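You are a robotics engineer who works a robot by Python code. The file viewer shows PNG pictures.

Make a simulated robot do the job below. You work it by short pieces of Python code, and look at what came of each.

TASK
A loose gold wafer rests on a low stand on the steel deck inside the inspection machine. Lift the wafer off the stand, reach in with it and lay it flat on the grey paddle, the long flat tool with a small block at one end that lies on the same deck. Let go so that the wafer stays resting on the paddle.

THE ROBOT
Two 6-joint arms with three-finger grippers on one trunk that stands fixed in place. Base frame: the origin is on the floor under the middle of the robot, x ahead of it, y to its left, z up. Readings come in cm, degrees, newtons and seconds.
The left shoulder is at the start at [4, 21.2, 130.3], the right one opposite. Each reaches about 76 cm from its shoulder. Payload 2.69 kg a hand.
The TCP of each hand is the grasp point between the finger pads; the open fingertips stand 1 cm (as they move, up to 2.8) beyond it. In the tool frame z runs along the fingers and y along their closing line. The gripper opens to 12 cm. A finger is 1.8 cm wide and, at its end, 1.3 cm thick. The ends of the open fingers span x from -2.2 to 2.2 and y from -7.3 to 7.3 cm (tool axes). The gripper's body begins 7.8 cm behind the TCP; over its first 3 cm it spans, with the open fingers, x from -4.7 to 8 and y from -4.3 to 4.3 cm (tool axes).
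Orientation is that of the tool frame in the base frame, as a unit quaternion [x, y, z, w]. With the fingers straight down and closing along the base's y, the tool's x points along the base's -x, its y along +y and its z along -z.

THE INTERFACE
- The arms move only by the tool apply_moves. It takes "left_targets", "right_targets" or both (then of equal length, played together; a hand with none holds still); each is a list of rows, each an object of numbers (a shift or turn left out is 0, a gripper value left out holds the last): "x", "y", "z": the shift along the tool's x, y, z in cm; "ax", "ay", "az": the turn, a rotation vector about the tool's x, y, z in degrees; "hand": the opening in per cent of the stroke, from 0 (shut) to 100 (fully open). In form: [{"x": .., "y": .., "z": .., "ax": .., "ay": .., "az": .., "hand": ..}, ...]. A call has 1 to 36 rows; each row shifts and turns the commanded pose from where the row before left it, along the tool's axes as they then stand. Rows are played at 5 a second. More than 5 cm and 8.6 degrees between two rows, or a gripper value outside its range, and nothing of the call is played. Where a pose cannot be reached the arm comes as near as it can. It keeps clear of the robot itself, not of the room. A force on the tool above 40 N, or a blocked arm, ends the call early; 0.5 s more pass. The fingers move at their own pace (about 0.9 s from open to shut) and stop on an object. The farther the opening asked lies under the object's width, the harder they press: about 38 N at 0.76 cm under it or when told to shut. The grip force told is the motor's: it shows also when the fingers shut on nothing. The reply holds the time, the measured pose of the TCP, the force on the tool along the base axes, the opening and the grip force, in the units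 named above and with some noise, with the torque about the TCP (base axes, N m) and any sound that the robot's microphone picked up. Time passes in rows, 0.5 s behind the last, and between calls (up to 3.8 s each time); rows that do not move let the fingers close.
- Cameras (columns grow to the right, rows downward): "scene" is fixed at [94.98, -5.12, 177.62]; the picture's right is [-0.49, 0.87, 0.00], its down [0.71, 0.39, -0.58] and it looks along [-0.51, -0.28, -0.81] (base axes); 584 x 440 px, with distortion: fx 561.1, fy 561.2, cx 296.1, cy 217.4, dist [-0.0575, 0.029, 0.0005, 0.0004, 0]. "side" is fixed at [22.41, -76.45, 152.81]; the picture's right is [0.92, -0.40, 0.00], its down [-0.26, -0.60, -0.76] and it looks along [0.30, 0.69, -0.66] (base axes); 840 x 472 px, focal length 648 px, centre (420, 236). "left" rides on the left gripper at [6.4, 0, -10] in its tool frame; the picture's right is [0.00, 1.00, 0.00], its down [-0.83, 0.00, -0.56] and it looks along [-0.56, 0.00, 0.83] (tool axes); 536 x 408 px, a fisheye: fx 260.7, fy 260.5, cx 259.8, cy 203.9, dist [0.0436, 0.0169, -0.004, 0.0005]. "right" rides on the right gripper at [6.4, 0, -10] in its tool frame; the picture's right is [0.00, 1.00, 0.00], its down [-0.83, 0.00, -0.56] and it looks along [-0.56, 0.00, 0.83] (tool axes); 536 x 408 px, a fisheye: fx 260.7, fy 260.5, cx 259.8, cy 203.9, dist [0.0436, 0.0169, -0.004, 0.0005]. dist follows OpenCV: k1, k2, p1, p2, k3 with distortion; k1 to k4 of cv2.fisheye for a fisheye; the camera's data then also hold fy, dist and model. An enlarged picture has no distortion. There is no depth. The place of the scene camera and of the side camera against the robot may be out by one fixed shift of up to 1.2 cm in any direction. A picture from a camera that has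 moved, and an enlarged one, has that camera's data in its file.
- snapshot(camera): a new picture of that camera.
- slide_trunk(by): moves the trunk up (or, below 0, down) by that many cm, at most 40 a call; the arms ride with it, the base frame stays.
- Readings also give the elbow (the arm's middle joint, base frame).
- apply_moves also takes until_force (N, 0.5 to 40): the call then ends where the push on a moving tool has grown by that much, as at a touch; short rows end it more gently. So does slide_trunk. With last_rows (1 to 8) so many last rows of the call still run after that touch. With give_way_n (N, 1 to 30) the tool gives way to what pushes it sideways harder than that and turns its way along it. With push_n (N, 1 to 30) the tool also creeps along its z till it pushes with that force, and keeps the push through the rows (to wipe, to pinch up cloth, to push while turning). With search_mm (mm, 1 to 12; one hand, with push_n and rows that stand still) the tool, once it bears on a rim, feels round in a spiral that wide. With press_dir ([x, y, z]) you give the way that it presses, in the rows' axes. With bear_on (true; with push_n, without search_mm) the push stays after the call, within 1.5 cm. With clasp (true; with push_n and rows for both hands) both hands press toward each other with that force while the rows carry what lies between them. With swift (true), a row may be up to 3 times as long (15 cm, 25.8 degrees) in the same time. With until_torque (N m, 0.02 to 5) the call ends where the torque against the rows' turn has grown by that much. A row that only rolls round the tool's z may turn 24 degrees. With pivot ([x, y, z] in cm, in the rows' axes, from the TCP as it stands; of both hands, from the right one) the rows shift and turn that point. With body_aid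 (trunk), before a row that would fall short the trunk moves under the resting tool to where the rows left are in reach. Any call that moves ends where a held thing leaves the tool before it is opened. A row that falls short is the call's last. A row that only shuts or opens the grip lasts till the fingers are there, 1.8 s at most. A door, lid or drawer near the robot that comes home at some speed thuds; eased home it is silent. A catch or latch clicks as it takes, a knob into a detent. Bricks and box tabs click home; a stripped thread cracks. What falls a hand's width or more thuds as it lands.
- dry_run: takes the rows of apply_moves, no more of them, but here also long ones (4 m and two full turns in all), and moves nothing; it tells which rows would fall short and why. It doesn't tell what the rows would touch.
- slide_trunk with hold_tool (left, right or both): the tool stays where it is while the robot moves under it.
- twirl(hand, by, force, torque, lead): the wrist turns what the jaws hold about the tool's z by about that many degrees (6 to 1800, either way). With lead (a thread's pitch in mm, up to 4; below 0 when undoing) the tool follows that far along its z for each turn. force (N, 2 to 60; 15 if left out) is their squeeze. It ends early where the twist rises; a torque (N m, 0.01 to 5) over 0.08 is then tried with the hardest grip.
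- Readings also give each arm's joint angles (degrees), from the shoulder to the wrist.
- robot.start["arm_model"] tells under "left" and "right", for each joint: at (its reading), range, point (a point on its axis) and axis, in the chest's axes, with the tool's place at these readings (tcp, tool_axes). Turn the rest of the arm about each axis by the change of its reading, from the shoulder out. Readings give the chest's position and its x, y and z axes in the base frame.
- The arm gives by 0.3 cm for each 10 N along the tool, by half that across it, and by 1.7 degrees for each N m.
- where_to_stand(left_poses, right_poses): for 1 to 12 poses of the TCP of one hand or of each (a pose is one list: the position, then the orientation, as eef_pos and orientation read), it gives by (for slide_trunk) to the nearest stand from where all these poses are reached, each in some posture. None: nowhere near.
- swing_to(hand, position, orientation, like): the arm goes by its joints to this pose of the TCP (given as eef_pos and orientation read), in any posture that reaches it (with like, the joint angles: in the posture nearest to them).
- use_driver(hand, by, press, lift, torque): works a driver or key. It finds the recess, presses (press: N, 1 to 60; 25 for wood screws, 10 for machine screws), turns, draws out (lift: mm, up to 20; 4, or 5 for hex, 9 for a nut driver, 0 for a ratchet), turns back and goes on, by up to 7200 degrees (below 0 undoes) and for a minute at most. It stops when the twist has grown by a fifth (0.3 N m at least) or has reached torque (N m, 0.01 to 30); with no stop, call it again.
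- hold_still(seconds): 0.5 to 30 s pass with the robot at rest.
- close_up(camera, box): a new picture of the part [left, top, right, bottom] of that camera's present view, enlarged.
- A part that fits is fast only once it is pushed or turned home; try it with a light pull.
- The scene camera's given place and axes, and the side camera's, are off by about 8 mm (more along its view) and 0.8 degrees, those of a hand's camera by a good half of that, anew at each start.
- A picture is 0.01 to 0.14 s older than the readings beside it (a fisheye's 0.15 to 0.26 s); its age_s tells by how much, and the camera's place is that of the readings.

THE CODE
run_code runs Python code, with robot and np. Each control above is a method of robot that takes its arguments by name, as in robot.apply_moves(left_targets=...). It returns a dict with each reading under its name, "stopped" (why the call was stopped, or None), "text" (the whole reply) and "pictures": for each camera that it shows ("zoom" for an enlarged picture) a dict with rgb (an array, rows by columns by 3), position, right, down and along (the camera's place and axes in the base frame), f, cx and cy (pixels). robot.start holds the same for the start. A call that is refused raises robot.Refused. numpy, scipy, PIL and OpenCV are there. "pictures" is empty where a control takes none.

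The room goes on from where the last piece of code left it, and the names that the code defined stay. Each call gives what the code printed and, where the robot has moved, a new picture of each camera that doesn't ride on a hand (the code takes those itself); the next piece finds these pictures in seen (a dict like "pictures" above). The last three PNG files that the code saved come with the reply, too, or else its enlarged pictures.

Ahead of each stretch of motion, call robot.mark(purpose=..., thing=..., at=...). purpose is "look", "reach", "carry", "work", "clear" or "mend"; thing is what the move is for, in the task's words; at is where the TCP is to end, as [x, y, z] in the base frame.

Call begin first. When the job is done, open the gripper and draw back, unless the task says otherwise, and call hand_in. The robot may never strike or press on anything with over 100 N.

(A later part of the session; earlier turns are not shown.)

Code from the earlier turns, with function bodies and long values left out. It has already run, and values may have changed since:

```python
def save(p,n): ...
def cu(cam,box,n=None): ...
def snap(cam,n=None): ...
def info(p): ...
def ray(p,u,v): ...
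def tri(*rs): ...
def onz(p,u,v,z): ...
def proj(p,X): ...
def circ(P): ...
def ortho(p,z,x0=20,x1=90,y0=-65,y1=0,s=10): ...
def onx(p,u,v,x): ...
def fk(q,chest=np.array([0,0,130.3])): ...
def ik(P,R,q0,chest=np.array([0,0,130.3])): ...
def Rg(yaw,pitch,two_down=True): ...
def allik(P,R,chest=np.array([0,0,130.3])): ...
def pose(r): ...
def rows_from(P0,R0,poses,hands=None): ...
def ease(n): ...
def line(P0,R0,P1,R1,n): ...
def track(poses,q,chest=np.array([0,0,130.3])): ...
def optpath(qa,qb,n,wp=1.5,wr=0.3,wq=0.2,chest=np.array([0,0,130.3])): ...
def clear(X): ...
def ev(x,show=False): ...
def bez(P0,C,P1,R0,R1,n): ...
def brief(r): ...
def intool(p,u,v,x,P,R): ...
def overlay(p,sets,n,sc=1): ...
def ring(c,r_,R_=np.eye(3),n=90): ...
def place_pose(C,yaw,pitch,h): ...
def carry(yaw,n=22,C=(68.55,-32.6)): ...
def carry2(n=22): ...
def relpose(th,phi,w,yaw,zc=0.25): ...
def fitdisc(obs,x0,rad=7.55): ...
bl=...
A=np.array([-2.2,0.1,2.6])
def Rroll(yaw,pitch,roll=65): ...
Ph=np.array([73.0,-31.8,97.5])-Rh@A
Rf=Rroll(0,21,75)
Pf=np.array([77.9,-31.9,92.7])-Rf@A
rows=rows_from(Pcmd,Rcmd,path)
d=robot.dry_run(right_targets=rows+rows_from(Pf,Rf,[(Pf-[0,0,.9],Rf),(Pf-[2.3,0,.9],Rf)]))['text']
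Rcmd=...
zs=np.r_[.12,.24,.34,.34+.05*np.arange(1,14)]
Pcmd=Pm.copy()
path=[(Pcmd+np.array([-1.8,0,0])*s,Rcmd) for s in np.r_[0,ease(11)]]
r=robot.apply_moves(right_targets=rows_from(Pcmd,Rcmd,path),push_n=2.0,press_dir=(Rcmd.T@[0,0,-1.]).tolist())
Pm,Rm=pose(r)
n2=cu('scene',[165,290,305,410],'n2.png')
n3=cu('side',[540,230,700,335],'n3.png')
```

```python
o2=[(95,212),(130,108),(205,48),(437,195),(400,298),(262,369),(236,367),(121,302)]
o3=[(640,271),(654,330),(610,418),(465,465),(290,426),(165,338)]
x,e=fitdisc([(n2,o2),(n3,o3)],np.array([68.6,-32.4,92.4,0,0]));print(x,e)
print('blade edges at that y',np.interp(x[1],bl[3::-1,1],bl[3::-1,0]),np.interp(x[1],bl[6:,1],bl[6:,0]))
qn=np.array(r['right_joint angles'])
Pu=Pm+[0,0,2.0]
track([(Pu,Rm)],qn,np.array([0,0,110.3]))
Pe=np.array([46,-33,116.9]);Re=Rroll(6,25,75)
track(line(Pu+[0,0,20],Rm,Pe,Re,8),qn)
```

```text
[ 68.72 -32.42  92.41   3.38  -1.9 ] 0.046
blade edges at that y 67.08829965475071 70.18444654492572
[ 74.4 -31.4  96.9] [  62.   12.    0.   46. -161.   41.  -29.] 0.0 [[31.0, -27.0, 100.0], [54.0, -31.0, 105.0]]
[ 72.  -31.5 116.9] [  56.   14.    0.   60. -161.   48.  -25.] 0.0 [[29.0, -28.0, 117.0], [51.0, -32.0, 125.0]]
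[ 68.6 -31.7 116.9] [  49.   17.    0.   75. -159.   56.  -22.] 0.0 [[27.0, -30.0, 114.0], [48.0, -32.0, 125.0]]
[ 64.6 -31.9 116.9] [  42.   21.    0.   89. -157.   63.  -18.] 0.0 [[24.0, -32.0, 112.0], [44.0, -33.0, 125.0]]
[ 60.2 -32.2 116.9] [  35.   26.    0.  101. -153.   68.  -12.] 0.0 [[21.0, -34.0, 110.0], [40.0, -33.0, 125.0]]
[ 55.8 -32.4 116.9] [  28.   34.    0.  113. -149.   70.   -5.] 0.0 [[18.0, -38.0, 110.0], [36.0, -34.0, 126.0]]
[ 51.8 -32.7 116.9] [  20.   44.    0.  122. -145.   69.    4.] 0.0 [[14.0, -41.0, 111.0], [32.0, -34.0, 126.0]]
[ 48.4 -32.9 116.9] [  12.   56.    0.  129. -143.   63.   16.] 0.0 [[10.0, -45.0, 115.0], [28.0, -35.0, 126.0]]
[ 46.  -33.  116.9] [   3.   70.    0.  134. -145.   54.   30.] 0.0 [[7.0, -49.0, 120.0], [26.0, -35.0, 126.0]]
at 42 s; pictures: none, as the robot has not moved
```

```python
Pcmd,Rcmd=Pm.copy(),Rm.copy()
path=[(Pcmd+[x_,0,z_],Rcmd) for x_,z_ in [(.03,.12),(.06,.32),(.08,.7),(.08,1.4),(.08,2.2)]]
robot.mark(purpose='clear',thing='gold wafer',at=path[-1][0].round(2).tolist())
r=robot.apply_moves(right_targets=rows_from(Pcmd,Rcmd,path));brief(r)
Pcmd,Rcmd=path[-1]
n2=cu('scene',[165,290,305,410],'n2.png')
n3=cu('side',[540,230,700,335],'n3.png')
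```

```text
t 43.2 stopped None P [ 74.31 -31.32  97.05] z [ 0.933  0.004 -0.361] x [0.347 0.262 0.901] F [-0.3, 0.0, -0.2] M [0.01, -0.03, -0.01] w 0.0 gf 31.5 q [62.5, 12.4, 0.0, 46.9, -161.0, 41.9, -28.2] chest [0.0, -0.02, 110.27]
  > right joints allow a turn about the tool's z of: [200.0, -140.0]
at 43 s; pictures: scene, side, n2.png, n3.png
```

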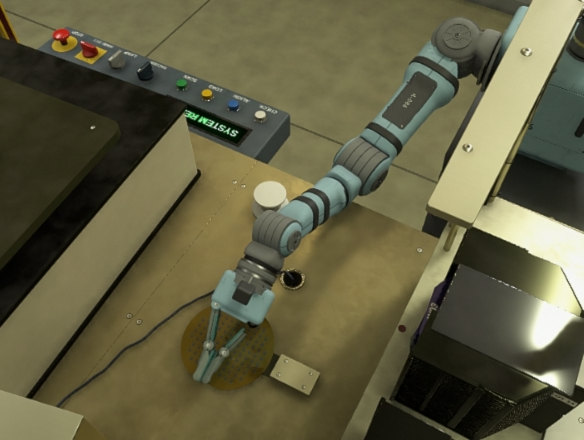

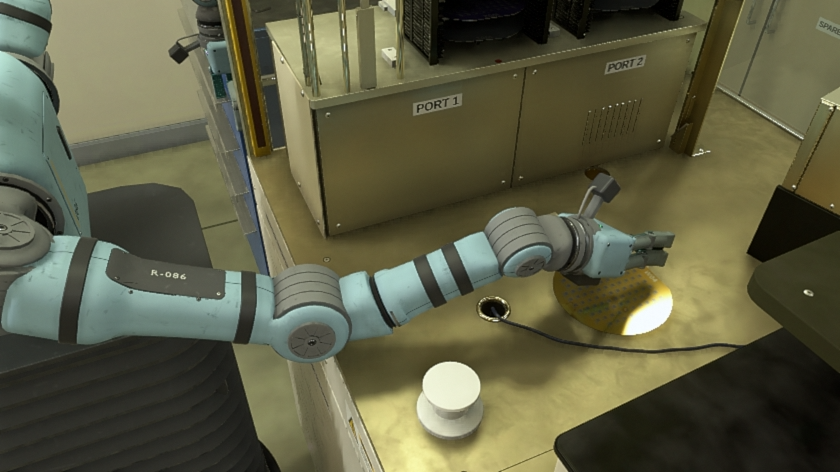

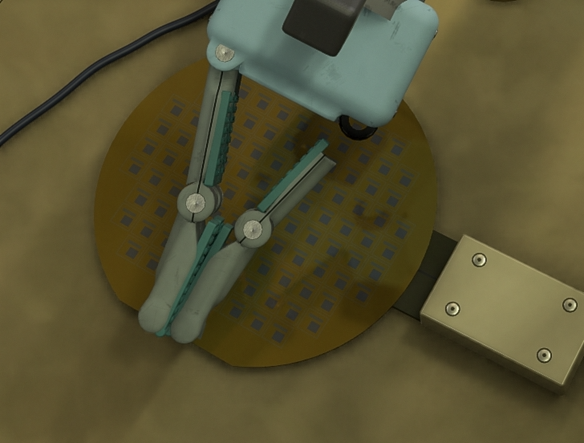

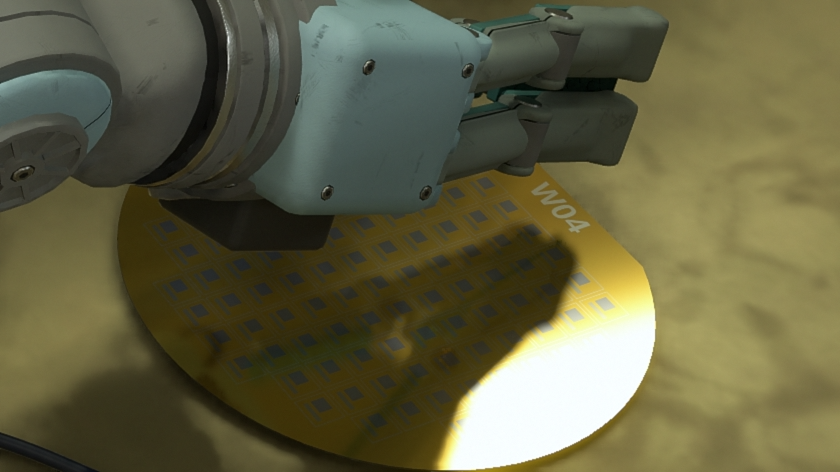

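```python
Pe=np.array([50,-33,116.9]);Re=Rroll(6,24,75)
robot.mark(purpose='clear',thing='gold wafer',at=Pe.tolist())
r=robot.slide_trunk(by=20);brief(r)
Pm,Rm=pose(r)
path=line(Pm,Rm,Pe,Re,10)
rows=rows_from(Pm,Rm,path,[15,30,45,60,75,90,100,100,100,100])
d=robot.dry_run(right_targets=rows)['text'];print(d)
if r['stopped'] is None and d.startswith('every'):
    r=robot.apply_moves(right_targets=rows);brief(r)
n2=cu('scene',[165,285,330,410],'n2.png')
n3=cu('side',[520,205,710,345],'n3.png')
```

```text
t 46.2 stopped None P [ 74.43 -31.26 116.96] z [ 0.932  0.002 -0.362] x [0.349 0.263 0.9  ] F [-0.3, 0.7, -0.4] M [0.01, -0.02, 0.0] w 0.0 gf 31.0 q [62.5, 12.3, 0.0, 46.5, -160.9, 41.5, -28.3] chest [0.02, -0.01, 130.23]
every row is in reach
t 48.6 stopped None P [ 49.89 -33.05 117.11] z [ 0.912  0.087 -0.4  ] x [0.358 0.3   0.884] F [0.4, -0.2, 1.3] M [0.01, 0.02, -0.01] w 11.97 gf 0.0 q [14.8, 52.0, 0.0, 125.8, -142.6, 63.3, 10.7] chest [-0.06, -0.1, 130.28]
  > right joints allow a turn about the tool's z of: [160.0, -180.0]
at 49 s; pictures: scene, side, n2.png, n3.png
```

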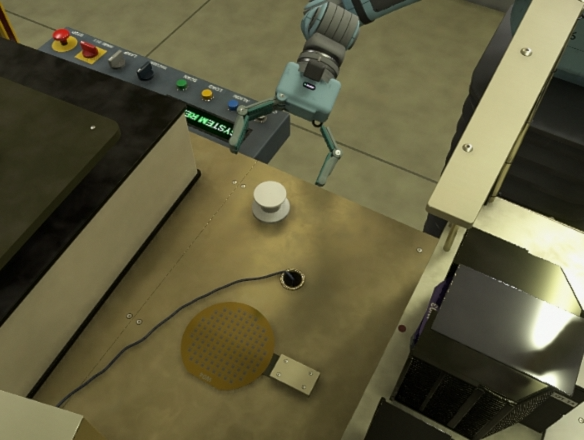

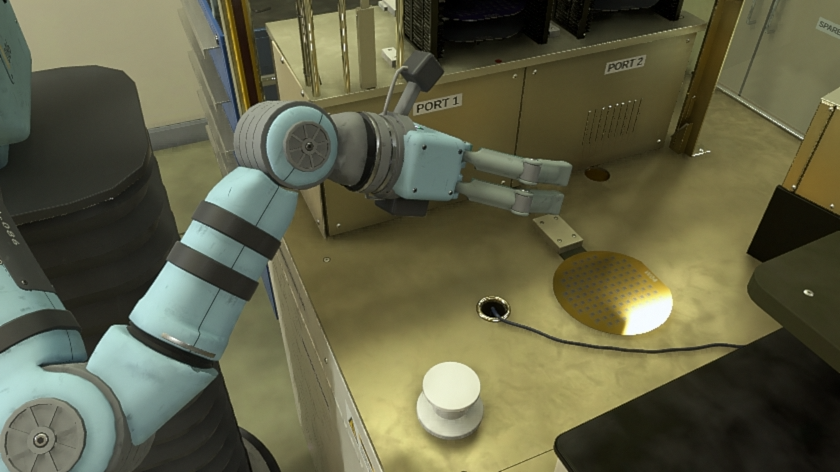

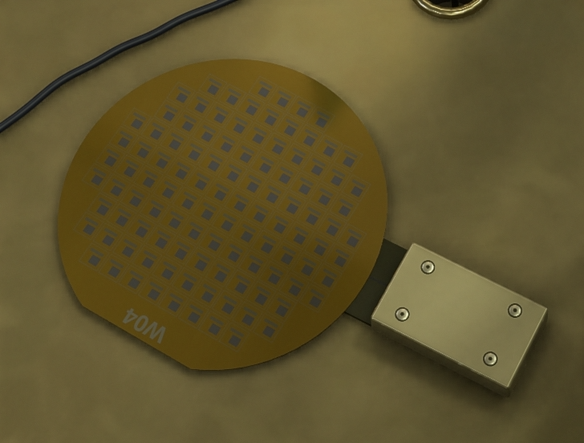

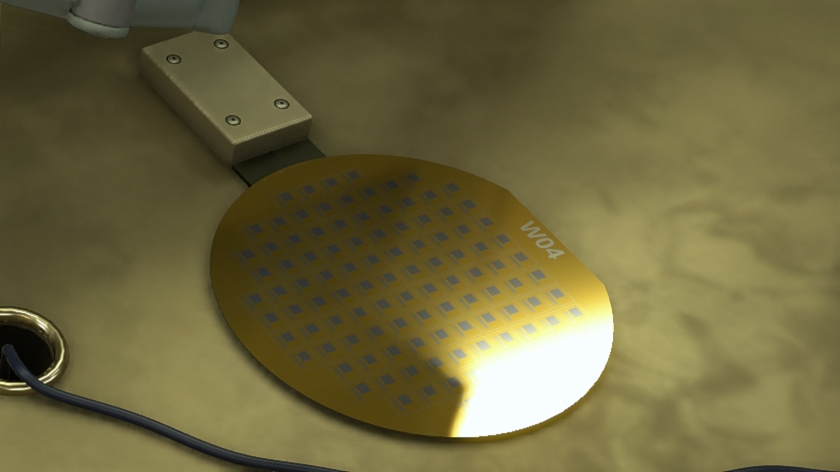

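```python
o2=[(57,225),(100,115),(228,59),(387,212),(350,305),(212,370),(190,369),(80,307)]
o3=[(362,154),(508,190),(605,286),(613,330),(580,400),(472,437),(320,402),(235,335),(210,265),(250,185)]
print(fitdisc([(n2,o2),(n3,o3)],np.array([68.6,-32.4,92.4,0,0])))
print('flat',tri(ray(n2,190,369),ray(n3,508,190)),tri(ray(n2,80,307),ray(n3,605,286)))
print('paddle screws',tri(ray(n2,428,267),ray(n3,233,120)),tri(ray(n2,490,358),ray(n3,221,44)))
```

```text
(array([ 68.79, -32.37,  92.39,   0.57,   0.15]), np.float64(0.041))
flat (array([ 75.76, -29.48,  92.33]), [0.03, 0.03]) (array([ 75.8 , -35.34,  92.29]), [0.03, 0.03])
paddle screws (array([ 67.05, -22.44,  93.48]), [0.01, 0.01]) (array([ 69.3 , -18.05,  93.47]), [0.03, 0.03])
at 49 s; pictures: none, as the robot has not moved
```

Request:
hand_in()

```text
Handed in.
```

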